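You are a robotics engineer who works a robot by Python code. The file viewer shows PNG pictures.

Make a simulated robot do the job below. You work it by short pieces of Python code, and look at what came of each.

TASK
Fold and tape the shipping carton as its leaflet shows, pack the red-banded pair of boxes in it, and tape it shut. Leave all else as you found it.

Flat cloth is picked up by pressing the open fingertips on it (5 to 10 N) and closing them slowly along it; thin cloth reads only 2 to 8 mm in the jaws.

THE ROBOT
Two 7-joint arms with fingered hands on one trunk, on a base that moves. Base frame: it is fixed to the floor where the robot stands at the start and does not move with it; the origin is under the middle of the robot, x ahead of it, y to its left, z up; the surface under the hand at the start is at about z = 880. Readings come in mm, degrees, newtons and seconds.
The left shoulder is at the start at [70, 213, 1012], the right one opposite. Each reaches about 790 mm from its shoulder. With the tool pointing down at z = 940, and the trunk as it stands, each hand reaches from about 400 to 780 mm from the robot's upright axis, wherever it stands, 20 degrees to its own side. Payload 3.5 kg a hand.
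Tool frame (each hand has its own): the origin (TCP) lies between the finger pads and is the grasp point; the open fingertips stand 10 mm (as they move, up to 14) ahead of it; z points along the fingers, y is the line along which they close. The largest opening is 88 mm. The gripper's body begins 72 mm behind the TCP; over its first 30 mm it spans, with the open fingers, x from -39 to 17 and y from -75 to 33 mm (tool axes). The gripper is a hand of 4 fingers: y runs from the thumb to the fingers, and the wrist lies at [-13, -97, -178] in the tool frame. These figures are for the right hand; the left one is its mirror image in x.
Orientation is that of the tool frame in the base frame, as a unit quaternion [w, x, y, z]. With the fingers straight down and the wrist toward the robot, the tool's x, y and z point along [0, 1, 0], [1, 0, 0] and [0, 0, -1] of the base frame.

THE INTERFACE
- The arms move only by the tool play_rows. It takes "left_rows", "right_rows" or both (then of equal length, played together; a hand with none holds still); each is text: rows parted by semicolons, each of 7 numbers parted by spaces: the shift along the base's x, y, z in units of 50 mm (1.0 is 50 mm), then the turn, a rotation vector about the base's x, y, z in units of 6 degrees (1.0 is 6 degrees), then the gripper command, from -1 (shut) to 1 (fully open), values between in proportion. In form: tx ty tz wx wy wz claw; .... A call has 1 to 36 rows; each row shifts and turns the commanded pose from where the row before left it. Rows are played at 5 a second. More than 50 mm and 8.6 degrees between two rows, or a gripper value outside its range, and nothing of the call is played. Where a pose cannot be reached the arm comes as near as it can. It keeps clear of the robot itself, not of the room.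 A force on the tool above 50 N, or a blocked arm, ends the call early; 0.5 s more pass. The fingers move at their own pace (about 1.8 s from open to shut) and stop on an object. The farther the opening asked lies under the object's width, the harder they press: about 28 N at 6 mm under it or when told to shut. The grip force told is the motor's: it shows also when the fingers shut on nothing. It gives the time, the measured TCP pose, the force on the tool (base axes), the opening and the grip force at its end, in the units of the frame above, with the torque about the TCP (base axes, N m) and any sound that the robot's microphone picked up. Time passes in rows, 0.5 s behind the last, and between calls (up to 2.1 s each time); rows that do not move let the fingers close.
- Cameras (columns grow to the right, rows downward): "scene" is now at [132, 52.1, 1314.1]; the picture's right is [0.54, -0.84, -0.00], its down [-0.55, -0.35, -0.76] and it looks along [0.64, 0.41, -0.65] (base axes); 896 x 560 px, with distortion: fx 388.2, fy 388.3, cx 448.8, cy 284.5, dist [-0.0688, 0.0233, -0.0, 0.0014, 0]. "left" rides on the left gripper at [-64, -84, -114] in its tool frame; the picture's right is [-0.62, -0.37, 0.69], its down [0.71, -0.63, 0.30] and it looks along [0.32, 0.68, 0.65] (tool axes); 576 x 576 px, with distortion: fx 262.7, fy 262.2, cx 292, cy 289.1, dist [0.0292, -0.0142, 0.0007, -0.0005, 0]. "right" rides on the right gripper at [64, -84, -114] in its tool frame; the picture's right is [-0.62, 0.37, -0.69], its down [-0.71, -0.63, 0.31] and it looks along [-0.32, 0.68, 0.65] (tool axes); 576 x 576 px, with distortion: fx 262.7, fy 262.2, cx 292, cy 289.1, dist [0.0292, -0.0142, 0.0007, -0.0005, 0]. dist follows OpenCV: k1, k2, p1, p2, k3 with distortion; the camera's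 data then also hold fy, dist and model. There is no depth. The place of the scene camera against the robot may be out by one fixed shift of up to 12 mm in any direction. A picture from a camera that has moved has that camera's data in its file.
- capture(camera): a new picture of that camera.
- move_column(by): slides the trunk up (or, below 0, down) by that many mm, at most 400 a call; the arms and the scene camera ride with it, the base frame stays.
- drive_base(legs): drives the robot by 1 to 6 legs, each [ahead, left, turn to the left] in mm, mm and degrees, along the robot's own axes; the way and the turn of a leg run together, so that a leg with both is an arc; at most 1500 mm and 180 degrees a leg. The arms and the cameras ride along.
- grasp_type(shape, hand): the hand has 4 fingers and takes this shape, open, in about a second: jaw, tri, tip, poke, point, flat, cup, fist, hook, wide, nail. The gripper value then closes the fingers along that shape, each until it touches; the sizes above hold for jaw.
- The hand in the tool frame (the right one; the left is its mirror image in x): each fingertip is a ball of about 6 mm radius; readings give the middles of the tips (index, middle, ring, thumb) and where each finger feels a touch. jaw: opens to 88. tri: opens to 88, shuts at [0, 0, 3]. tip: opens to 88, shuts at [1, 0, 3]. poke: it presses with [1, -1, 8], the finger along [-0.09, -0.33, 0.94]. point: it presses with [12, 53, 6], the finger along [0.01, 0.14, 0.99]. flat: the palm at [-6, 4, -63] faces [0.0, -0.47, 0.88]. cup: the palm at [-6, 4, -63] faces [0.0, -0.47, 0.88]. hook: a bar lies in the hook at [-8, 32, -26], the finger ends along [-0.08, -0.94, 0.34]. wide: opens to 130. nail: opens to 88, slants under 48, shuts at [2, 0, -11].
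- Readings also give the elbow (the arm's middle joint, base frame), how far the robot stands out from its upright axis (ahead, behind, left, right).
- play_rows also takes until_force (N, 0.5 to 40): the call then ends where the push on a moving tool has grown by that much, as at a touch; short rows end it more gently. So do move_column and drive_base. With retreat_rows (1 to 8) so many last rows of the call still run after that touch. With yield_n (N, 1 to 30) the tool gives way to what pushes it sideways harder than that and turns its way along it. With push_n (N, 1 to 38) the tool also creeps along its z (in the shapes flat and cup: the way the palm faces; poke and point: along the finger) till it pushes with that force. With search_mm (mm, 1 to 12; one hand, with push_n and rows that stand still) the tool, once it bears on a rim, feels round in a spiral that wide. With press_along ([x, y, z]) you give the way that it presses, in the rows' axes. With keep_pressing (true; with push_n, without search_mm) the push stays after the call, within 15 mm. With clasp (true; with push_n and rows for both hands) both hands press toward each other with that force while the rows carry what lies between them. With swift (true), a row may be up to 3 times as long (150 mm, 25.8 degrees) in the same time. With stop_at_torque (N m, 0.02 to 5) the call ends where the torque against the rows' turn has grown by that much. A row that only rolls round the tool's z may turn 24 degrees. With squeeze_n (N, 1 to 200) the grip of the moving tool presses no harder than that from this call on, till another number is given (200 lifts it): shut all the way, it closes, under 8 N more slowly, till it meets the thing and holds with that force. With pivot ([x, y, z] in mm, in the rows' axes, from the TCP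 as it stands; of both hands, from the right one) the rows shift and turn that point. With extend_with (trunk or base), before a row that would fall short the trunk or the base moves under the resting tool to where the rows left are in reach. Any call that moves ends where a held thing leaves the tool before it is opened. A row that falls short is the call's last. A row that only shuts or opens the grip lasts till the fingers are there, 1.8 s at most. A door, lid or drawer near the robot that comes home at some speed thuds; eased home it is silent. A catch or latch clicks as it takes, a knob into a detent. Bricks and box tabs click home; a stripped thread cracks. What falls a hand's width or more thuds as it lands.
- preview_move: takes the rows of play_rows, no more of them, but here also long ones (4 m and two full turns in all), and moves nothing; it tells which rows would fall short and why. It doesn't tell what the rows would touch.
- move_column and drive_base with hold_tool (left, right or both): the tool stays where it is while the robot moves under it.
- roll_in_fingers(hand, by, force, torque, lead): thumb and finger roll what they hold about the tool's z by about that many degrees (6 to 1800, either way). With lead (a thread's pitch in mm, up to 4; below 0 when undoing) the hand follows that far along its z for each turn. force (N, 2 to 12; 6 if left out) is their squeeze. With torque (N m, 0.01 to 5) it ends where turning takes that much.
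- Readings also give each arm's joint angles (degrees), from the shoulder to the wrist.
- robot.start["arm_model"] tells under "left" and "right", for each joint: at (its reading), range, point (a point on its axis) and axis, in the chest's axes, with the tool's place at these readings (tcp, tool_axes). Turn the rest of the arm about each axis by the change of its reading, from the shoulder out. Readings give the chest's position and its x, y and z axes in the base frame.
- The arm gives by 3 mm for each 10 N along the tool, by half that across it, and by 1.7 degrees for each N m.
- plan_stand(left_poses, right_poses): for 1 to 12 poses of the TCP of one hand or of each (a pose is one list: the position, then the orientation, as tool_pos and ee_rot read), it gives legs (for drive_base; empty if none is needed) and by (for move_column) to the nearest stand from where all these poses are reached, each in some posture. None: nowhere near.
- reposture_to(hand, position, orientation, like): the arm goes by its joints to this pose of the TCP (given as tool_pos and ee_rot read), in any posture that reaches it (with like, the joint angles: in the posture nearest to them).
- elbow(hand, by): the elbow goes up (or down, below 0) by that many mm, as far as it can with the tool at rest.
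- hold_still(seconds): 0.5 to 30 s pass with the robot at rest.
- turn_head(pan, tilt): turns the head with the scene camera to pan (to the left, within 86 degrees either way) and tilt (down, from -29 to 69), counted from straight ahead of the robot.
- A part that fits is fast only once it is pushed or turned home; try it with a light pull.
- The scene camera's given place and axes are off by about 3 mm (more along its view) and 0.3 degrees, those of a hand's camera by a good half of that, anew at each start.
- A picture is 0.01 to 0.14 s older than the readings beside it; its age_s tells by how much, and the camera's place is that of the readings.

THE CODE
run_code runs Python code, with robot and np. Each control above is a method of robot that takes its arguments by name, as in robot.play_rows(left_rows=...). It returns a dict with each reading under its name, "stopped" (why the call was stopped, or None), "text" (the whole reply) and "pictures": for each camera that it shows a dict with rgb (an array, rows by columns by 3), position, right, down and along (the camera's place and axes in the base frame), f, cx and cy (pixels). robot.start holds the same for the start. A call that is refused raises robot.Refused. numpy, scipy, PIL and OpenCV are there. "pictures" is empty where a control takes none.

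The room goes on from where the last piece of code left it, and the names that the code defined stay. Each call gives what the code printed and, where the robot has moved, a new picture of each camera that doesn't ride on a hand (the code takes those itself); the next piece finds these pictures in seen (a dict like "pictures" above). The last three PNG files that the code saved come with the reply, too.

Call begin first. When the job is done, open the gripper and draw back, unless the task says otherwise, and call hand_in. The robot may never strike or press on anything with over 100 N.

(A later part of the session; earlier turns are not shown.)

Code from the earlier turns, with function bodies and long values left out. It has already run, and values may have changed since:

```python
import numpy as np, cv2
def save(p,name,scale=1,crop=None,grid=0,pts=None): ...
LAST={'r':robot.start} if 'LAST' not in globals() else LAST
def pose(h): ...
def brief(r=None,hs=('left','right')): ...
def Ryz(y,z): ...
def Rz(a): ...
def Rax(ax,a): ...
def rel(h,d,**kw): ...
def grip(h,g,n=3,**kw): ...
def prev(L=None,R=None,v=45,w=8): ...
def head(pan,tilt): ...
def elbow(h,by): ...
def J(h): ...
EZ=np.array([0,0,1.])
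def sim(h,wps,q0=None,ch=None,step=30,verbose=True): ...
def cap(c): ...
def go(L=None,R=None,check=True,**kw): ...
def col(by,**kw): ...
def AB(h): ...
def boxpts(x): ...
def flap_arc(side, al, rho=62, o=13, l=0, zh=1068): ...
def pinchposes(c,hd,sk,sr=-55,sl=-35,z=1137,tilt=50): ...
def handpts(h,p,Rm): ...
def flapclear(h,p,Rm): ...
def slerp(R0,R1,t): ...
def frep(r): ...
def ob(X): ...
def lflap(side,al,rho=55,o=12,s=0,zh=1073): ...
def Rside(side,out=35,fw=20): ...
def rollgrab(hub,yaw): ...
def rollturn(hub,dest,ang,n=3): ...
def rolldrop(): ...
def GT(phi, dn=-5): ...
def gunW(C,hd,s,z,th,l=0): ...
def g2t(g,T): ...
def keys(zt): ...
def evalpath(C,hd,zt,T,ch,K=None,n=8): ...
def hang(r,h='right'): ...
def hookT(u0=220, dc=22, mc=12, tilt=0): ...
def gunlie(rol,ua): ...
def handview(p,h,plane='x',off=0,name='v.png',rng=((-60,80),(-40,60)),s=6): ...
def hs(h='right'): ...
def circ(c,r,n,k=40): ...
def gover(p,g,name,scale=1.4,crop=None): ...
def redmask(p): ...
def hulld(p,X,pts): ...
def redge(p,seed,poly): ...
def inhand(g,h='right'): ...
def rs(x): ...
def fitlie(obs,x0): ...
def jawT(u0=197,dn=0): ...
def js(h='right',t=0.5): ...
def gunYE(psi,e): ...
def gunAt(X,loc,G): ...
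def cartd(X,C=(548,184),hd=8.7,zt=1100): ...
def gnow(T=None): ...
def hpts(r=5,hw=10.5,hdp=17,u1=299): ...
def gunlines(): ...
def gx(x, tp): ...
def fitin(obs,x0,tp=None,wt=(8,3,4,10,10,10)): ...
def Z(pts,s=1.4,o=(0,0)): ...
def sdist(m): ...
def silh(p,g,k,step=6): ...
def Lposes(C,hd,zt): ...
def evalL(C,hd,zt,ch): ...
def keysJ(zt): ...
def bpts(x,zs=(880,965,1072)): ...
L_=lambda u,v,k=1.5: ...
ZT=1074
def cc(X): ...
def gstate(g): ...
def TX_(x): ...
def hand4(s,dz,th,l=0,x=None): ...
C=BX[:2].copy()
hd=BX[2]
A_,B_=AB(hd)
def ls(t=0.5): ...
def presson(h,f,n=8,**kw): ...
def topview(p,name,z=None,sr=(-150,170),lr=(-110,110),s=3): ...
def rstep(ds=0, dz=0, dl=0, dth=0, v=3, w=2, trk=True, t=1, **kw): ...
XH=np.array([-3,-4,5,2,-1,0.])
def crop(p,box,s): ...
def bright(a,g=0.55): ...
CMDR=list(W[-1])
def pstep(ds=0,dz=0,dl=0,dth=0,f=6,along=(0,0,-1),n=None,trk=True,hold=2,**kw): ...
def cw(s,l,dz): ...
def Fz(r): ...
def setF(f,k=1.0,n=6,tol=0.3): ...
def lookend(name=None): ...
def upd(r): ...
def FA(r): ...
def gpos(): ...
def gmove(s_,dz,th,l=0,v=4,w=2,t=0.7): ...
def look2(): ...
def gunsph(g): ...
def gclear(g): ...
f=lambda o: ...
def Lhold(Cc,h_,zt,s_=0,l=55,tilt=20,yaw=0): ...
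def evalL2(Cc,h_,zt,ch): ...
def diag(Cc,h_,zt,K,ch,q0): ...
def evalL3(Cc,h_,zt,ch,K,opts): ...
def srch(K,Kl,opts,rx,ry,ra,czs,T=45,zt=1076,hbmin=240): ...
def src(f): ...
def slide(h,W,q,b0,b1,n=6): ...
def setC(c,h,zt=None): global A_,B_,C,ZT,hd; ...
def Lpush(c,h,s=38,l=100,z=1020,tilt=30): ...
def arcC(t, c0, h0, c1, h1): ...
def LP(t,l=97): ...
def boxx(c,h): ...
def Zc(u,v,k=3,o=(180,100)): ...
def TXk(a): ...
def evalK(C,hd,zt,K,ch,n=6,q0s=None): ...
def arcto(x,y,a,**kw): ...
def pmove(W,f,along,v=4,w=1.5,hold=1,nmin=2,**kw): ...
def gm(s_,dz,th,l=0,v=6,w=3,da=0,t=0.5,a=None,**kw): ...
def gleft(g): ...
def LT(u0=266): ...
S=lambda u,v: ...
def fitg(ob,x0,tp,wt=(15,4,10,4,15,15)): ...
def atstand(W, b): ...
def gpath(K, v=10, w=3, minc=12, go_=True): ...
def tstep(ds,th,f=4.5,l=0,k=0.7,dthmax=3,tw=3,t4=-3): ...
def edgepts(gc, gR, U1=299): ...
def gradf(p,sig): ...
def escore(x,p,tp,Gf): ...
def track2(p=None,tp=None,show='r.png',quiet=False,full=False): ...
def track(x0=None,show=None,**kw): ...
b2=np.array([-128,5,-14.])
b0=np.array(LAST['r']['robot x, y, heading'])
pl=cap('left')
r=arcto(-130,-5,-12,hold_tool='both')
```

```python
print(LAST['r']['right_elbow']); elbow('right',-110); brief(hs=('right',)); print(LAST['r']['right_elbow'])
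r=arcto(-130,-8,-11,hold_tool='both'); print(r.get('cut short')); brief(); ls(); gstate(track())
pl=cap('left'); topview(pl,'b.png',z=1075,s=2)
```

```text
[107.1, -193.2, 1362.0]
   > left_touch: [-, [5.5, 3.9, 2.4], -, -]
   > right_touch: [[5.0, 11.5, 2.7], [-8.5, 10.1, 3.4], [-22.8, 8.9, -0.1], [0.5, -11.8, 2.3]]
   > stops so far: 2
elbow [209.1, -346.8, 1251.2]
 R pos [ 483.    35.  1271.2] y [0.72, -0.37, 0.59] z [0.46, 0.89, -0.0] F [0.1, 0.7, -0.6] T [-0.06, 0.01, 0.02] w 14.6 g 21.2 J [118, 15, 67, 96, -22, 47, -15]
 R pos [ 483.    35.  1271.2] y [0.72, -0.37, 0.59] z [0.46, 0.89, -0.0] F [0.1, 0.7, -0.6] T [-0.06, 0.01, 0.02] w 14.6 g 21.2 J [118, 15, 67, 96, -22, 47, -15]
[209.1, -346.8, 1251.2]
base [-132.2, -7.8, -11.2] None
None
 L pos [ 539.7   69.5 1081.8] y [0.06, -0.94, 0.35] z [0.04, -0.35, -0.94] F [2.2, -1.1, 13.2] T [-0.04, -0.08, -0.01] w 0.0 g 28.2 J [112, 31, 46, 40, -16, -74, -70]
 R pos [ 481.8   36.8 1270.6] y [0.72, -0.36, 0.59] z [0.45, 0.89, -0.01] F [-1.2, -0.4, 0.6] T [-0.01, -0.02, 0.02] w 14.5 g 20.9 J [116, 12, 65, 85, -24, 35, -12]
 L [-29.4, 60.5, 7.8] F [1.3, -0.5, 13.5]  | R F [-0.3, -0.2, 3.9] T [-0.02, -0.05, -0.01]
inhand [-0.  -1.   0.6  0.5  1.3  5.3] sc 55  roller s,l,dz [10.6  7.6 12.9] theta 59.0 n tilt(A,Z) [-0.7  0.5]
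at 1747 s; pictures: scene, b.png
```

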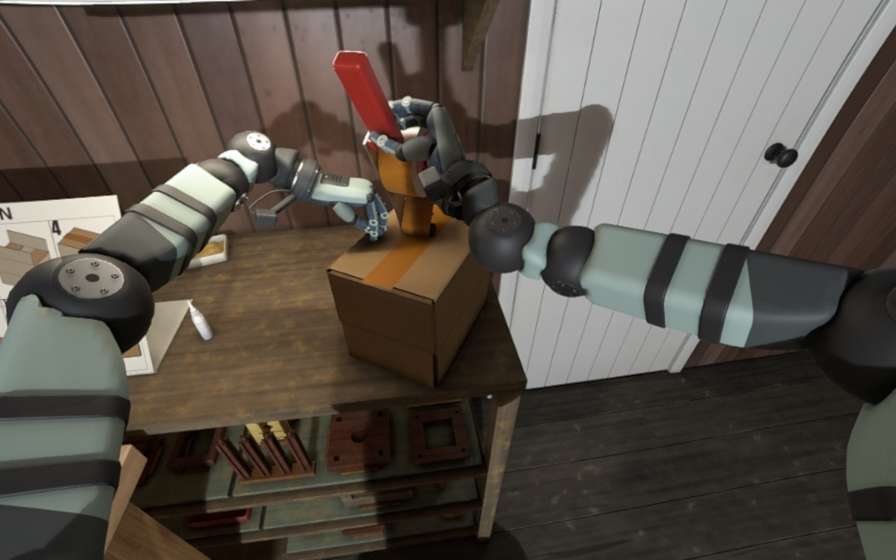

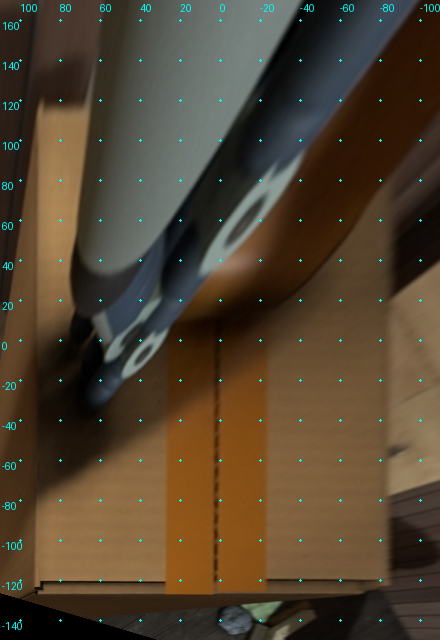

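```python
setC(C+B_[:2]*2-A_[:2]*3,hd,1074)
for i in range(14):
    s,th=gpos()
    if s[0]<-104: break
    tstep(float(max(-13,-110-s[0])),56,f=4.2,tw=1.5,t4=0)
brief(hs=('right',))
```

```text
L [-26.4, 58.5, 7.8] F [1.5, -0.6, 14.0]  | R F [0.1, 0.2, 3.0] T [-0.04, -0.13, 0.02]
inhand [-0.8 -2.1  1.7  0.1  0.5  1.5] sc 54  roller s,l,dz [12.2  3.6 12.8] theta 52.4 n tilt(A,Z) [0.1 0.6]
 L [-26.5, 58.5, 7.8] F [2.2, -0.6, 13.5]  | R F [-0.1, 0.0, 5.8] T [-0.05, -0.27, 0.01]
inhand [-0.2 -1.1  1.  -0.4  2.  -2.7] sc 53  roller s,l,dz [13.5  7.2 15.1] theta 50.6 n tilt(A,Z) [-0.7  2.2]
 L [-26.5, 58.5, 7.8] F [2.1, 0.1, 13.3]  | R F [-0.2, 0.1, 6.5] T [-0.06, -0.38, 0.04]
inhand [-1.7 -1.1  1.7  0.1  1.  -4.5] sc 50  roller s,l,dz [ 6.7  6.  13.3] theta 51.8 n tilt(A,Z) [-1.3  1.1]
   [ heard rip ]
 L [-26.5, 58.5, 7.8] F [2.4, 0.0, 13.8]  | R F [0.5, 0.1, 7.0] T [-0.05, -0.48, 0.01]
inhand [-2.3 -0.4  2.5 -0.   1.6 -7. ] sc 46  roller s,l,dz [ 1.2  6.4 12.6] theta 52.1 n tilt(A,Z) [-1.2  1.5]
 L [-26.5, 58.5, 7.8] F [1.8, -0.4, 13.3]  | R F [-0.0, 0.1, 8.0] T [-0.1, -0.56, 0.07]
inhand [-0.5 -1.   1.6  0.7 -0.1 -6.9] sc 45  roller s,l,dz [-10.7   1.8  13.4] theta 55.1 n tilt(A,Z) [-0.9  0.1]
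   [ heard rip ]
 L [-26.5, 58.5, 7.8] F [2.0, -0.4, 13.6]  | R F [1.0, 0.2, 7.2] T [-0.02, -0.55, 0.01]
inhand [-0.6 -0.5  2.3  0.1  0.6 -7.6] sc 43  roller s,l,dz [-19.8   2.4  12.8] theta 55.1 n tilt(A,Z) [0.4 0.8]
 L [-26.5, 58.4, 7.8] F [2.5, -0.9, 13.5]  | R F [0.8, 0.4, 7.2] T [-0.03, -0.53, 0.0]
inhand [-0.1 -0.9  2.2  0.3 -0.8 -7.7] sc 40  roller s,l,dz [-33.6  -1.6  13.1] theta 56.1 n tilt(A,Z) [-0.  -0.5]
   [ heard rip ]
 L [-26.5, 58.4, 7.8] F [1.6, -0.5, 14.0]  | R F [0.8, 0.0, 7.0] T [-0.04, -0.52, 0.0]
inhand [-1.   0.7  0.3 -0.1  2.  -8.9] sc 41  roller s,l,dz [-43.8   3.4  14.4] theta 55.0 n tilt(A,Z) [-0.5  1.6]
 L [-26.5, 58.4, 7.8] F [2.2, -0.1, 13.5]  | R F [0.6, 0.4, 7.8] T [-0.05, -0.53, 0.02]
inhand [-0.2  0.1  2.3  0.2  0.5 -9.1] sc 40  roller s,l,dz [-55.9   2.4  13.3] theta 55.6 n tilt(A,Z) [-0.4  0.3]
   [ heard rip ]
 L [-26.5, 58.4, 7.8] F [1.8, -0.3, 13.7]  | R F [0.6, 0.2, 7.4] T [-0.02, -0.5, 0.06]
inhand [ 0.5 -0.7  1.7  0.4  0.4 -9. ] sc 41  roller s,l,dz [-68.9   1.8  14.2] theta 55.9 n tilt(A,Z) [-0.6  0.1]
   [ heard rip ]
 L [-26.6, 58.3, 7.8] F [1.8, -1.0, 13.7]  | R F [0.4, 0.7, 7.6] T [-0.03, -0.52, 0.04]
inhand [-0.3 -1.3  0.7  0.3 -0.3 -9.6] sc 40  roller s,l,dz [-82.4  -0.5  13. ] theta 55.8 n tilt(A,Z) [-0.2  0.1]
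 L [-26.6, 58.3, 7.8] F [1.6, -0.7, 13.9]  | R F [0.7, 0.5, 7.8] T [-0.04, -0.58, 0.04]
inhand [-0.3 -0.5  2.   0.2  0.2 -9.8] sc 41  roller s,l,dz [-93.6   1.   13.6] theta 55.5 n tilt(A,Z) [0.  0.2]
   [ heard rip ]
 L [-26.6, 58.3, 7.8] F [2.1, -0.5, 13.8]  | R F [0.7, 0.3, 8.3] T [-0.06, -0.55, 0.06]
inhand [-0.2 -1.4  2.1  0.3  0.1 -9.5] sc 41  roller s,l,dz [-108.1    1.5   12.9] theta 56.6 n tilt(A,Z) [0.1 0.2]
 R pos [ 365.    91.5 1267.3] y [0.81, -0.42, 0.41] z [0.45, 0.89, 0.01] F [1.3, -1.0, 4.5] T [-0.3, -0.47, 0.06] w 15.8 g 20.9 J [118, 12, 83, 111, 4, 60, 6]
at 1769 s; pictures: scene
```

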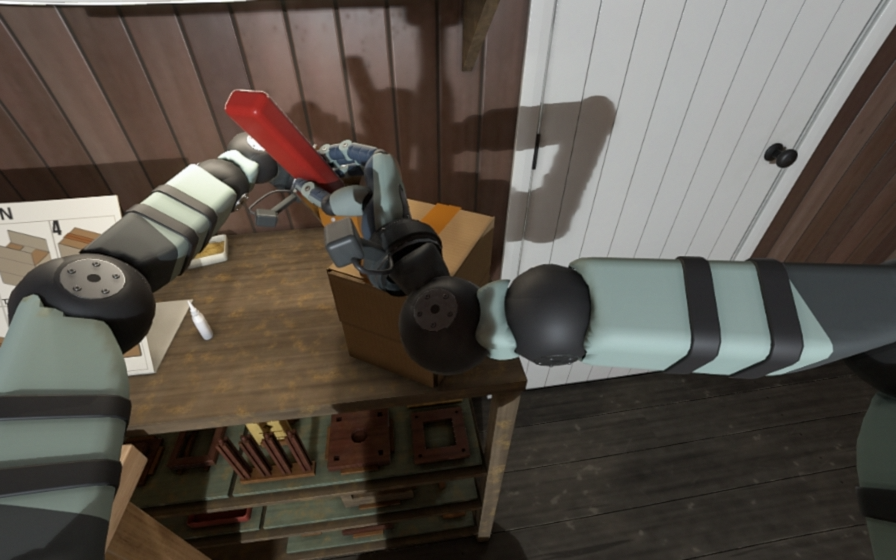

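```python
CMDR[:]=list(pose('right'))
for i in range(5):
    r=rstep(dth=-4,v=3,w=1.5,t=0.5,check=False)
    if Fz(r)<2.6: break
print([gleft(gunW(C,hd,s_,ZT+dz,th)) for s_,dz,th in ((-108,14,40),(-108,14,25),(-110,14,17),(-110,14,10),(-112,14,-2),(-136,-10,-25))],LAST['r']['left_elbow'])
gm(-108,13,42,a=5,v=6,w=2); gm(-108,13,28,a=5,v=6,w=2)
```

```text
L [-26.6, 58.3, 7.8] F [1.8, -0.3, 13.9]  | R F [0.6, 0.6, 7.3] T [0.01, -0.44, 0.01]
inhand [ 2.1 -0.5  0.9  0.2  0.7 -5.2] sc 44  roller s,l,dz [-109.6    2.6   13.8] theta 56.9 n tilt(A,Z) [-0.1  0.8]
 L [-26.8, 58.4, 7.8] F [2.0, -1.0, 13.7]  | R F [-0.4, 0.5, 6.7] T [-0.01, -0.24, 0.07]
inhand [ 0.4  0.1 -1.3  0.4  0.3 -0.5] sc 45  roller s,l,dz [-110.9    1.6   12. ] theta 57.7 n tilt(A,Z) [-0.4  0.4]
 L [-26.7, 58.4, 7.8] F [1.4, -0.8, 13.5]  | R F [-0.1, 0.3, 4.3] T [0.04, -0.12, 0.06]
inhand [ 2.3 -0.5  0.5  0.3  1.2  3. ] sc 48  roller s,l,dz [-110.8    2.2   14.3] theta 57.5 n tilt(A,Z) [-0.5  1. ]
 L [-26.7, 58.4, 7.8] F [1.5, -0.9, 13.8]  | R F [-0.1, -0.0, 2.6] T [0.02, 0.08, 0.04]
inhand [0.6 0.3 0.  0.2 0.5 7.1] sc 51  roller s,l,dz [-108.7    0.2   13.3] theta 57.1 n tilt(A,Z) [-0.2  0.6]
[54, 33, 5, -3, 23, 90] [247.9, 269.8, 1207.7]
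 L [-26.7, 58.6, 7.8] F [1.0, -0.4, 14.3]  | R F [-0.3, -0.4, 1.6] T [-0.02, 0.15, -0.01]
inhand [ 0.6 -0.1 -0.2  0.4  1.4  4.2] sc 53  roller s,l,dz [-108.     2.9   14.1] theta 41.3 n tilt(A,Z) [-0.7  0.3]
   J [137, -10, 38, 109, -75, 68, -40] [118.2, -200.6, 1315.7]
 L [-26.7, 58.6, 7.8] F [1.3, -1.3, 13.8]  | R F [-0.0, 0.3, 1.2] T [-0.01, 0.12, 0.02]
inhand [ 1.2 -0.7  0.4  0.3  2.   4.3] sc 55  roller s,l,dz [-105.7    3.    14.4] theta 27.3 n tilt(A,Z) [-0.6  0.8]
   J [108, -4, 54, 109, -84, 46, -92] [182.4, -243.9, 1199.6]
at 1782 s; pictures: scene
```

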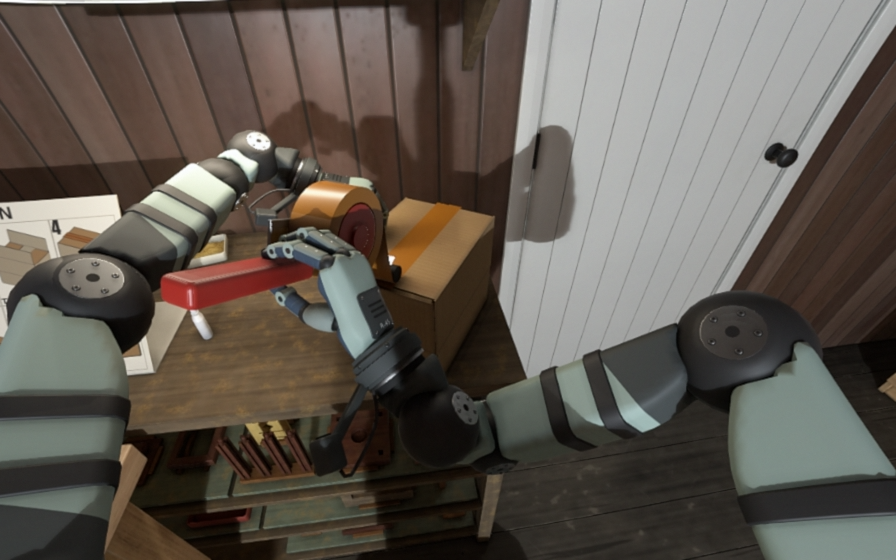

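```python
gm(-108,13,13,a=4,v=6,w=2); gm(-112,13,0,a=4,v=6,w=2); gm(-117,13,-11,a=4,v=5,w=2); gm(-120,13,-21,a=4,v=5,w=2)
p=cap('scene'); gover(p,gx(XH,pose('right')),'a.png',4,crop=(230,200,480,450))
```

```text
L [-26.6, 58.8, 7.8] F [1.6, -0.7, 13.5]  | R F [-0.2, 0.5, 1.0] T [-0.02, 0.11, 0.0]
inhand [ 0.1 -0.8  1.7 -0.1  3.4  3.4] sc 57  roller s,l,dz [-105.1    4.7   14.5] theta 12.4 n tilt(A,Z) [-1.2  0.4]
   J [92, 0, 60, 110, -77, 26, -112] [186.2, -264.1, 1123.3]
 L [-26.7, 58.7, 7.8] F [1.7, -0.9, 14.2]  | R F [0.3, 0.3, 1.2] T [-0.02, 0.1, 0.03]
inhand [ 1.2 -0.1  2.   0.4  4.4  4.1] sc 57  roller s,l,dz [-115.1    3.2   12.7] theta 0.0 n tilt(A,Z) [-1.  -0.7]
   J [82, 2, 62, 108, -70, 13, -127] [178.9, -271.9, 1073.3]
 L [-26.7, 58.7, 7.8] F [1.7, -0.7, 14.0]  | R F [0.1, 0.4, 1.2] T [0.0, 0.04, 0.05]
inhand [ 0.1 -0.5  1.5 -0.2  5.   3.5] sc 58  roller s,l,dz [-116.3    3.8   14.6] theta -11.4 n tilt(A,Z) [-0.8  0.6]
   J [79, 2, 58, 103, -70, 3, -134] [179.1, -272.5, 1050.0]
 L [-26.7, 58.7, 7.8] F [1.0, -0.8, 13.9]  | R F [0.0, 0.1, 1.4] T [-0.06, 0.01, 0.04]
inhand [0.5 0.6 0.  0.1 5.9 3.9] sc 55  roller s,l,dz [-120.4    2.4   12.9] theta -20.8 n tilt(A,Z) [-0.8 -0.4]
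   J [77, 2, 55, 97, -69, -5, -139] [176.5, -273.2, 1042.2]
at 1792 s; pictures: scene, a.png
```

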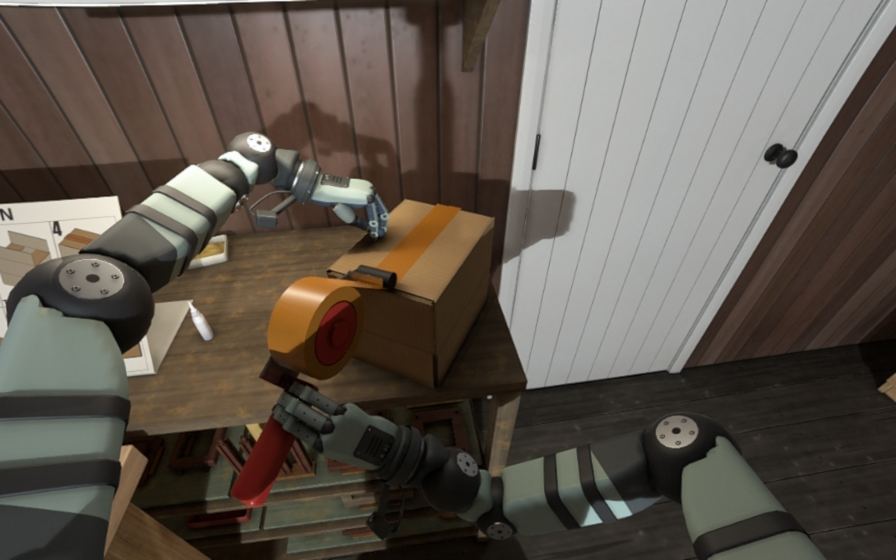

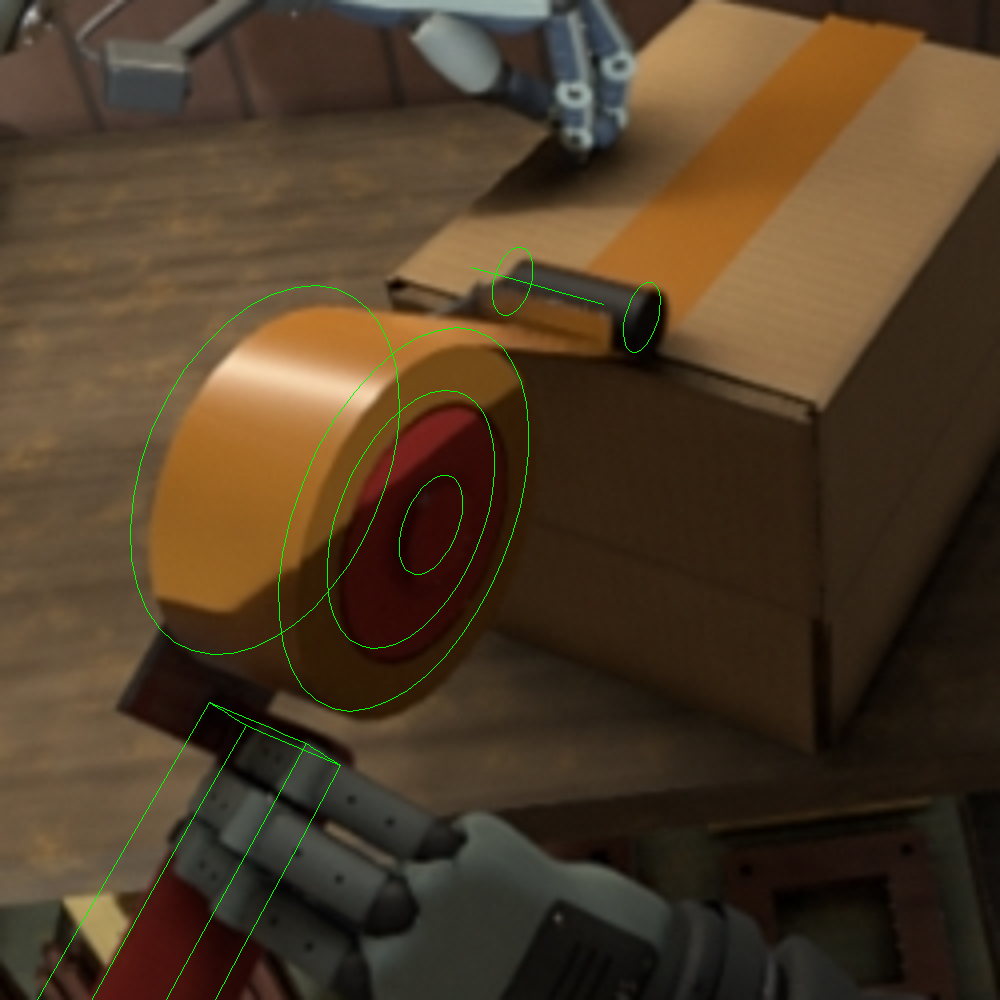

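```python
gm(-126,11,-26,a=4,v=3,w=1.5); gm(-131,5,-27,a=4,v=2.5,w=1.5); gm(-134,-3,-27,a=4,v=2.5,w=1.5)
```

```text
L [-26.7, 58.7, 7.8] F [1.5, -0.7, 13.8]  | R F [-0.7, -0.0, 0.7] T [0.07, 0.04, 0.0]
inhand [-0.4  1.2  0.8  0.3  3.9  3.8] sc 46  roller s,l,dz [-127.9   -8.6   12.4] theta -26.5 n tilt(A,Z) [2.2 0.7]
   J [76, 1, 52, 94, -70, -8, -143] [175.6, -268.9, 1034.5]
 L [-26.7, 58.7, 7.8] F [1.8, -0.8, 13.6]  | R F [-0.1, -0.1, 1.3] T [0.05, -0.02, 0.0]
inhand [-1.4 -0.3  0.8  0.2  3.2  3. ] sc 48  roller s,l,dz [-130.1   -1.3    7.1] theta -28.0 n tilt(A,Z) [0.6 0.1]
   J [76, 1, 52, 92, -69, -10, -140] [175.6, -268.9, 1034.5]
 L [-26.7, 58.7, 7.8] F [2.3, -0.7, 13.6]  | R F [-1.4, -0.1, 0.6] T [0.02, 0.01, -0.02]
inhand [0.2 0.2 1.9 0.3 4.2 2.7] sc 49  roller s,l,dz [-135.6    4.     2.9] theta -28.4 n tilt(A,Z) [-0.9 -0.6]
   J [75, 1, 51, 92, -70, -11, -141] [175.0, -262.8, 1030.3]
at 1797 s; pictures: scene
```

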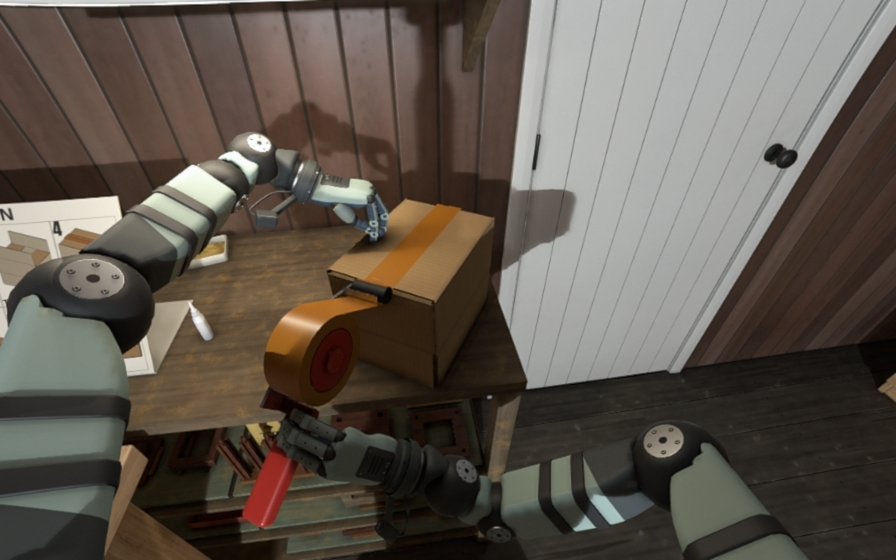

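```python
rstep(dz=-7,ds=-1,v=2.5,t=0.5,check=False)
rstep(dz=-6,dth=1.5,v=2.5,w=1,t=0.5,check=False)
```

```text
L [-26.8, 58.8, 7.8] F [2.6, -0.5, 13.8]  | R F [-2.4, -0.2, 0.1] T [-0.0, 0.02, 0.03]
inhand [0.2 0.9 1.  0.2 3.7 5.4] sc 50  roller s,l,dz [-137.5    2.4  -15.6] theta -25.6 n tilt(A,Z) [-0.6 -0.2]
   [ heard rip ]
SOUND rip
 L [-26.9, 58.8, 7.8] F [3.6, -0.8, 13.1]  | R F [-5.0, 0.3, 0.1] T [0.0, -0.07, 0.02]
inhand [-1.   1.2  0.7  0.6  4.   2.5] sc 51  roller s,l,dz [-137.1    1.7  -16. ] theta -26.9 n tilt(A,Z) [-0.5 -0.8]
at 1800 s; pictures: scene
```

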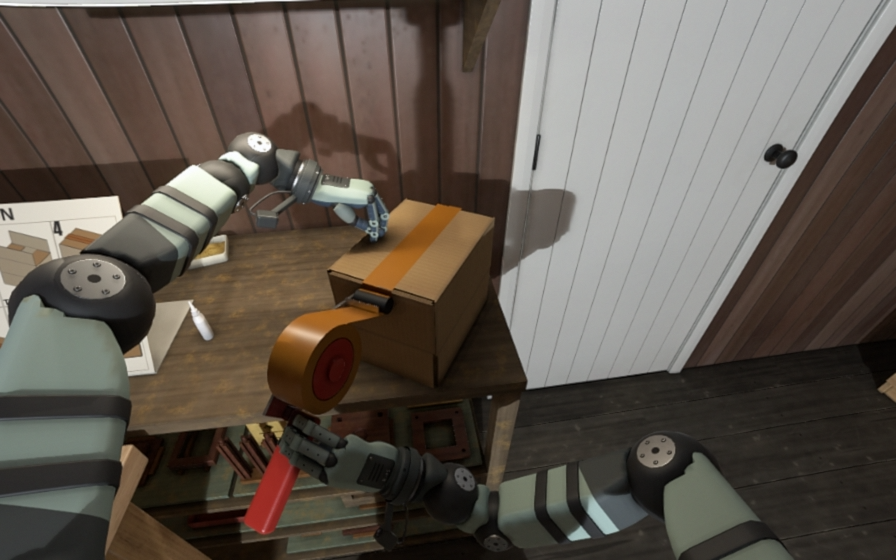

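```python
r=LAST['r']
for i in range(9):
    fa=-FA(r)
    r=rstep(dz=-7,ds=(-0.8 if fa>6 else 0),dth=(1 if fa<4 else 0),v=2.5,w=1,t=0.5,check=False)
    if gpos()[0][2]<-52: break
p=cap('scene'); save(p,'a.png',5,crop=(280,220,480,400))
```

```text
L [-26.8, 58.8, 7.8] F [2.4, -0.3, 13.7]  | R F [-3.2, -0.0, 0.3] T [0.01, -0.07, -0.01]
inhand [-0.8  2.2  1.2  0.2  4.3  0.3] sc 49  roller s,l,dz [-137.8    3.5  -13.6] theta -29.4 n tilt(A,Z) [-1.1 -0.8]
   [ heard rip ]
SOUND rip
 L [-26.8, 58.8, 7.8] F [2.2, -0.4, 13.6]  | R F [-3.9, -0.4, 0.0] T [-0.04, -0.03, -0.01]
inhand [-0.1  0.2  1.7  0.5  4.1  1.1] sc 49  roller s,l,dz [-137.1    5.6  -28.6] theta -27.1 n tilt(A,Z) [-0.7 -0.9]
 L [-26.8, 58.8, 7.8] F [2.9, -0.9, 13.5]  | R F [-4.6, 0.3, 0.1] T [-0.05, -0.1, -0.01]
inhand [ 1.4 -0.6  1.7  0.4  4.4 -0.7] sc 48  roller s,l,dz [-138.4    6.8  -34.4] theta -28.5 n tilt(A,Z) [-1.1 -0.9]
   [ heard rip ]
SOUND rip
 L [-26.9, 58.8, 7.8] F [2.7, -0.4, 14.0]  | R F [-3.9, -0.2, 0.1] T [0.0, -0.08, -0.03]
inhand [ 0.6 -0.   0.8  0.4  4.1  0.9] sc 49  roller s,l,dz [-137.8    2.2  -45.5] theta -26.5 n tilt(A,Z) [-0.6 -0.6]
 L [-26.9, 58.8, 7.8] F [3.4, -0.4, 14.0]  | R F [-4.8, -0.1, 0.2] T [0.03, -0.15, 0.0]
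inhand [-0.9 -0.7  2.   0.5  3.5 -0.7] sc 47  roller s,l,dz [-136.7    3.3  -50.8] theta -27.6 n tilt(A,Z) [-0.3 -0.6]
 L [-26.9, 58.8, 7.8] F [3.4, 0.0, 13.9]  | R F [-5.0, 0.1, 0.4] T [-0.01, -0.17, 0.0]
inhand [ 0.2 -0.3  0.5  0.1  4.  -1.8] sc 48  roller s,l,dz [-137.8    4.1  -53.4] theta -28.2 n tilt(A,Z) [-0.7 -0.6]
at 1809 s; pictures: scene, a.png
```

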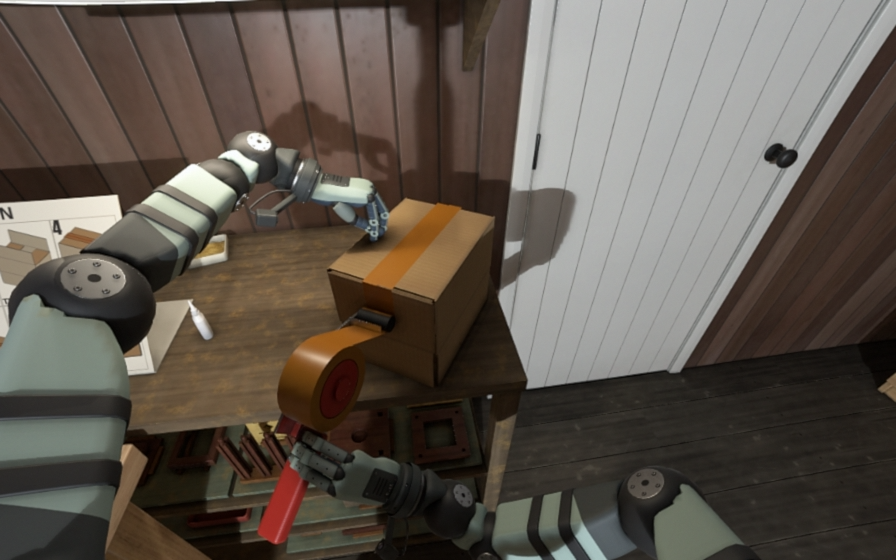

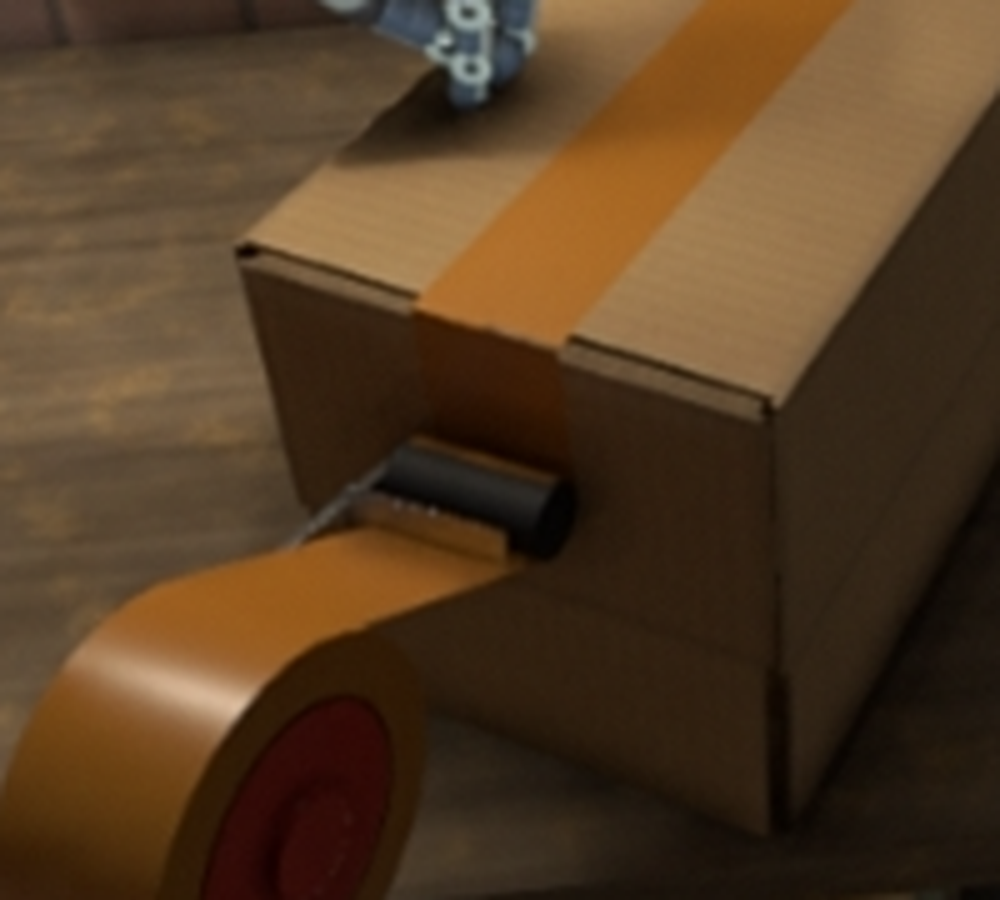

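```python
r=rstep(dth=-4,ds=-1,v=2.5,w=1,t=0.5,check=False)
for i in range(12):
    fa=-FA(r); s,th=gpos()
    if fa>2.2: r=rstep(dth=-1.5,ds=-0.5,dz=2,v=2.5,w=1,t=0.5,check=False)
    else: r=rstep(dz=9,v=3,w=1,t=0.5,check=False)
    if gpos()[0][2]>-4: break
```

```text
L [-26.9, 58.8, 7.8] F [2.9, -0.4, 13.6]  | R F [-5.0, -0.1, 0.3] T [-0.0, -0.1, -0.01]
inhand [ 0.3 -1.4  0.3  0.   3.4  3.8] sc 49  roller s,l,dz [-136.8   -0.9  -62.9] theta -26.2 n tilt(A,Z) [-0.3  0.2]
 L [-26.9, 58.8, 7.8] F [4.0, 0.1, 13.9]  | R F [-6.3, -0.1, -0.0] T [-0.0, -0.08, 0.05]
inhand [ 2.5 -0.4  1.6 -0.1  2.5  6.7] sc 50  roller s,l,dz [-137.3   -2.1  -63.5] theta -25.4 n tilt(A,Z) [0.4 0.5]
 L [-26.8, 58.8, 7.8] F [2.9, -0.0, 14.1]  | R F [-5.0, -0.2, -0.8] T [0.04, 0.11, 0.03]
inhand [ 1.2  1.  -0.2  0.1  3.5  7.8] sc 51  roller s,l,dz [-137.8   -0.2  -60.9] theta -25.3 n tilt(A,Z) [-0.1  0.3]
 L [-26.8, 58.8, 7.8] F [2.2, -0.4, 14.0]  | R F [-2.7, -0.4, 0.0] T [0.01, 0.16, -0.01]
inhand [2.1 0.6 1.  0.4 3.2 9. ] sc 51  roller s,l,dz [-139.    -0.2  -56.4] theta -25.9 n tilt(A,Z) [-0.  -0.1]
 L [-26.7, 58.7, 7.8] F [1.8, -0.5, 14.0]  | R F [-0.9, -0.0, -0.5] T [0.02, 0.23, 0.05]
inhand [ 0.7  0.3  0.5  0.3  2.5 10.5] sc 51  roller s,l,dz [-137.2   -1.6  -54.3] theta -25.6 n tilt(A,Z) [0.5 0.5]
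 L [-26.7, 58.7, 7.8] F [1.6, -0.7, 14.5]  | R F [-0.2, -0.1, -0.2] T [-0.01, 0.25, -0.01]
inhand [-1.   2.2 -0.3  0.3  3.6 10.2] sc 49  roller s,l,dz [-138.1    0.9  -42.8] theta -26.6 n tilt(A,Z) [-0.6 -0.1]
 L [-26.7, 58.7, 7.8] F [1.6, -0.5, 13.8]  | R F [0.2, 0.5, 0.3] T [-0.02, 0.26, -0.04]
inhand [ 0.  -1.1  1.7 -0.4  2.7 10.2] sc 46  roller s,l,dz [-140.6   -2.1  -31.3] theta -26.8 n tilt(A,Z) [0.2 0.9]
 L [-26.7, 58.7, 7.8] F [1.2, -0.5, 13.7]  | R F [-0.2, -0.2, -0.1] T [-0.01, 0.23, -0.05]
inhand [ 0.8  0.4  2.4  0.   3.  10. ] sc 49  roller s,l,dz [-138.7    2.5  -25.2] theta -26.6 n tilt(A,Z) [-0.1  0.4]
 L [-26.8, 58.8, 7.8] F [1.3, -0.5, 14.2]  | R F [0.1, -0.3, 0.1] T [0.04, 0.27, -0.02]
inhand [ 1.   1.6  0.1 -0.3  3.1 10. ] sc 47  roller s,l,dz [-139.6    0.2  -16.4] theta -26.5 n tilt(A,Z) [-0.4  0.6]
 L [-26.8, 58.8, 7.8] F [1.1, -0.5, 14.1]  | R F [-0.0, 0.0, -0.2] T [-0.01, 0.24, 0.01]
inhand [ 2.3  0.5  1.9 -0.5  3.1  9.8] sc 46  roller s,l,dz [-140.9    1.3   -6.2] theta -26.7 n tilt(A,Z) [-0.5  0.8]
   [ heard snap ]
SOUND snap
 L [-26.8, 58.8, 7.8] F [1.9, 0.0, 13.7]  | R F [-0.2, 0.2, -0.2] T [-0.01, 0.24, 0.01]
inhand [ 2.2  1.1  2.  -0.1  2.5  9.8] sc 48  roller s,l,dz [-141.9    1.8    3.4] theta -26.7 n tilt(A,Z) [0.1 0.7]
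at 1825 s; pictures: scene
```

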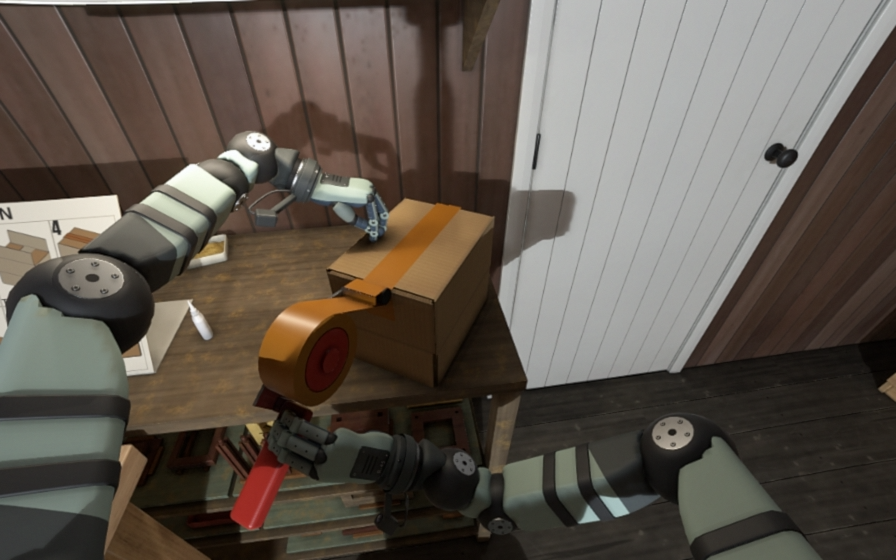

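```python
gm(-134,15,-25,a=9,v=3,w=1.5); gm(-117,15,-12,a=7,v=4,w=2); gm(-110,14,8,a=6,v=6,w=2); gm(-108,14,28,a=6,v=6,w=2); gm(-108,18,50,a=8,v=6,w=2)
gm(-95,45,62,a=11,l=-15,v=6,w=2)
p=cap('scene'); save(p,'a.png',5,crop=(280,220,480,400))
```

```text
L [-26.8, 58.8, 7.8] F [0.9, -0.4, 14.1]  | R F [0.1, 0.6, -0.1] T [-0.02, 0.24, -0.01]
inhand [-0.1  0.5  0.3  0.4  3.2 11.4] sc 54  roller s,l,dz [-129.7   -0.5    6.9] theta -22.7 n tilt(A,Z) [ 0.2 -0.7]
   J [79, 3, 54, 97, -65, -10, -143] [177.2, -277.7, 1048.3]
 L [-26.9, 58.8, 7.8] F [1.7, -0.6, 13.9]  | R F [0.1, 0.3, 1.2] T [-0.01, 0.14, 0.02]
inhand [ 0.1 -0.4  2.2  0.3  4.5  7.3] sc 60  roller s,l,dz [-116.4    4.9   12.4] theta -11.5 n tilt(A,Z) [-1.5 -0.4]
   J [78, 4, 60, 103, -65, -1, -135] [179.3, -284.8, 1051.4]
 L [-26.9, 58.8, 7.8] F [1.7, -0.7, 13.6]  | R F [0.1, 0.6, 1.6] T [0.01, 0.04, 0.03]
inhand [ 0.6 -0.4  2.3 -0.4  5.4  6. ] sc 58  roller s,l,dz [-112.1    2.8   13. ] theta 7.8 n tilt(A,Z) [-0.8  0.7]
   J [78, 4, 70, 112, -64, 17, -127] [178.3, -279.9, 1056.5]
 L [-26.8, 58.7, 7.7] F [1.3, -0.4, 14.0]  | R F [-0.2, 0.3, 1.8] T [0.03, 0.0, 0.06]
inhand [-0.  -0.1  0.7  0.9  5.8  6.6] sc 58  roller s,l,dz [-108.9   -1.2   11.9] theta 28.8 n tilt(A,Z) [-1.  -0.7]
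   J [83, 6, 82, 115, -58, 37, -109] [183.8, -286.6, 1082.2]
 L [-26.9, 58.6, 7.7] F [0.9, -0.3, 14.3]  | R F [0.3, 0.3, 1.8] T [0.07, 0.08, 0.02]
inhand [ 1.5  0.4 -0.2  0.8  5.8 11.4] sc 57  roller s,l,dz [-117.7    0.5   14. ] theta 53.4 n tilt(A,Z) [ 0.3 -0.1]
   J [87, 8, 99, 111, -30, 52, -76] [181.9, -298.9, 1117.6]
 L [-26.8, 58.6, 7.7] F [0.8, -0.3, 13.8]  | R F [-0.0, -0.1, 0.0] T [-0.02, 0.22, 0.0]
inhand [-0.1 -0.5  1.1  0.9  7.8 13.9] sc 56  roller s,l,dz [-105.2   -7.5   39.4] theta 65.0 n tilt(A,Z) [-1.2  1.7]
   J [85, 11, 118, 107, 1, 50, -54] [177.1, -317.1, 1112.5]
at 1844 s; pictures: scene, a.png
```

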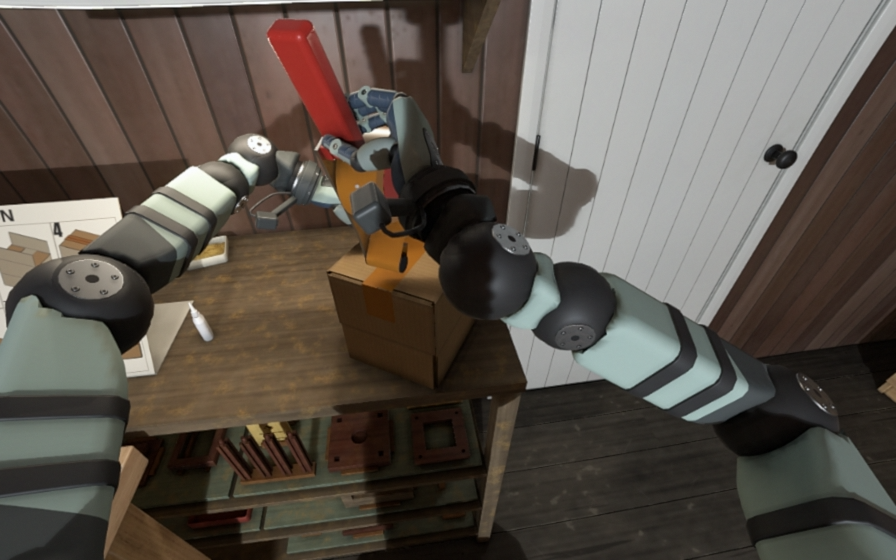

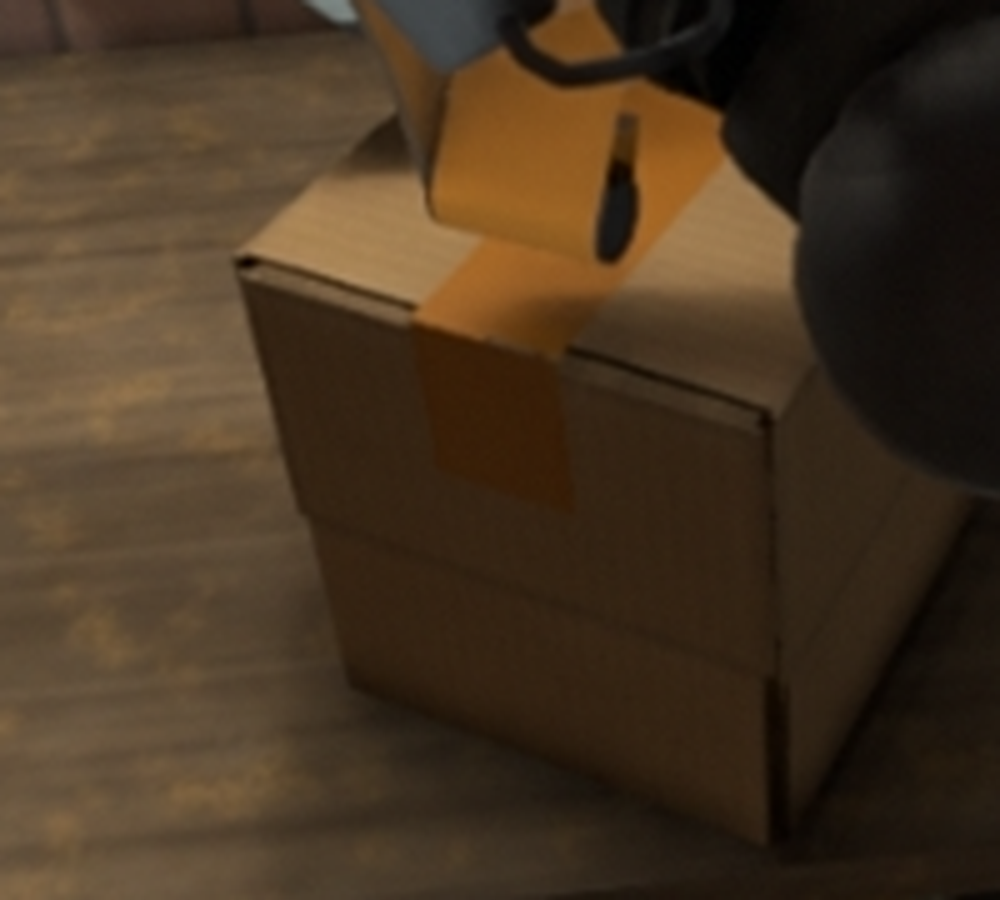

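```python
C1=C.copy(); hd1=hd; Ct=np.array([525.,135]); ht=-5
Gp=gunW(np.array([470,-290.]),-20,0,1090,80); Gm=gunW(np.array([420,-150.]),-24,0,1118,70)
x=np.array(XH); x[5]=12
go(R=[g2t(Gm,TX_(x)),g2t(Gp,TX_(x))],v=14,w=3,quiet=True,check=False); gstate(track())
def LQ(t,l=-106,z=1035,s=30):
    c,h=arcC(t,C1,hd1,Ct,ht); a,b=AB(h); return np.r_[c,z]+a*s+b*l, Rz(-13)@Rax(a,12)@Ryz(a,-EZ)
rel('left',[0,0,60],v=15,quiet=True)
wps=[LQ(0,l=-40,z=1130,s=10),LQ(0,l=-125,z=1125),LQ(0,l=-122)]
q=J('left')
for w in wps+[LQ(t) for t in (0,0.5,1)]: q,*_=sim('left',[w],q)
prev(L=wps+[LQ(t) for t in (0,0.5,1)]); brief()
```

```text
inhand [-0.7 -1.6  2.2  0.8  5.3 13.8] sc 56  roller s,l,dz [  68.7 -303.1   15.9] theta 81.6 n tilt(A,Z) [-5.9 -2.4]
 sim left: err 0 margin 24 q [141, 1, 23, 66, 18, -37, -36] elb [ 178.  138. 1343.] {'shelf': 69}
 sim left: err 0 margin 14 q [137, -9, 29, 57, 25, -38, -32] elb [ 177.   83. 1325.] {}
 sim left: err 0 margin 15 q [131, -6, 33, 67, 27, -23, -34] elb [ 202.   95. 1302.] {}
 sim left: err 0 margin 19 q [130, -4, 34, 67, 27, -23, -36] elb [ 206.  105. 1301.] {}
 sim left: err 0 margin 21 q [131, 2, 33, 69, 34, -20, -34] elb [ 212.  132. 1303.] {}
 sim left: err 0 margin 27 q [132, 7, 32, 72, 40, -17, -32] elb [ 214.  162. 1308.] {}
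every row is in reach
left fingertips at the last pose, as now bent (base frame): [[536.0, 22.0, 1034.0], [546.0, 34.0, 1034.0], [552.0, 46.0, 1039.0], [553.0, 22.0, 1039.0]]
 L pos [ 544.2   71.1 1132.8] y [0.06, -0.94, 0.34] z [0.02, -0.34, -0.94] F [0.4, 0.2, 0.5] T [-0.02, 0.01, 0.03] w 0.0 g 28.0 J [113, 27, 49, 30, -13, -82, -68]
 R pos [ 465.8 -290.2 1290.2] y [0.87, -0.32, 0.37] z [0.39, 0.91, -0.13] F [0.3, 0.1, -4.0] T [0.07, 0.15, -0.01] w 14.5 g 20.8 J [90, 51, 121, 82, 25, -13, -25]
at 1853 s; pictures: scene
```

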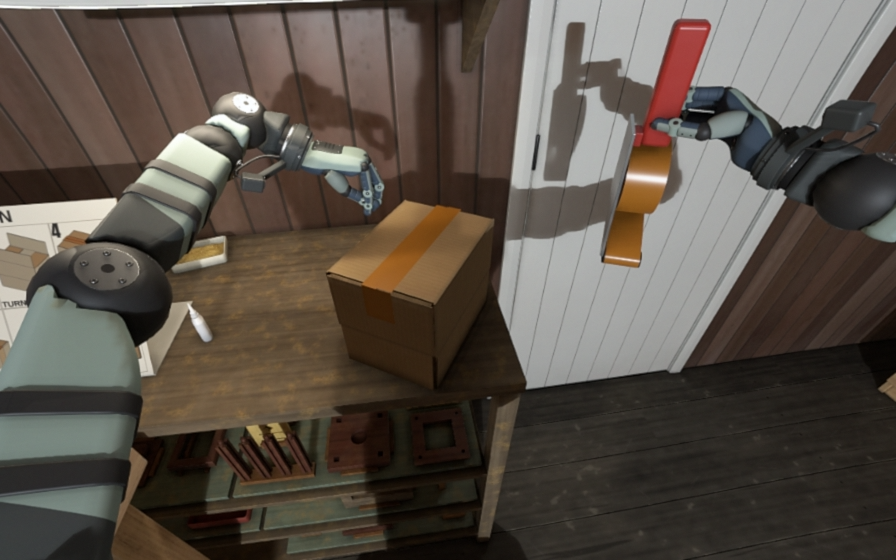

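```python
go(L=wps[:2],v=20,w=6,quiet=True); grip('left',1,n=8,quiet=True)
go(L=[wps[2]],v=10,until_force=4,quiet=True)
go(L=[LQ(0,l=-110),LQ(0.15),LQ(0.3),LQ(0.5)],v=6,w=2,until_force=5)
p=cap('scene'); save(p,'a.png',3,crop=(240,130,560,430),pts=bpts(np.r_[arcC(.5,C1,hd1,Ct,ht)[0],arcC(.5,C1,hd1,Ct,ht)[1],0,0,0,0]))
```

```text
> right_touch: [[6.1, 11.6, 2.7], [-9.0, 8.4, 3.8], [-22.5, 5.5, -0.4], [-1.3, -13.0, 3.4]]
   > stops so far: 2
 L pos [ 537.2  -36.6 1036.5] y [0.88, -0.48, -0.01] z [0.1, 0.19, -0.98] F [0.8, -0.5, 0.5] T [0.02, 0.02, 0.0] w 82.5 g 0.1 J [134, -2, 24, 71, 24, -23, -27]
at 1871 s; pictures: scene, a.png
```

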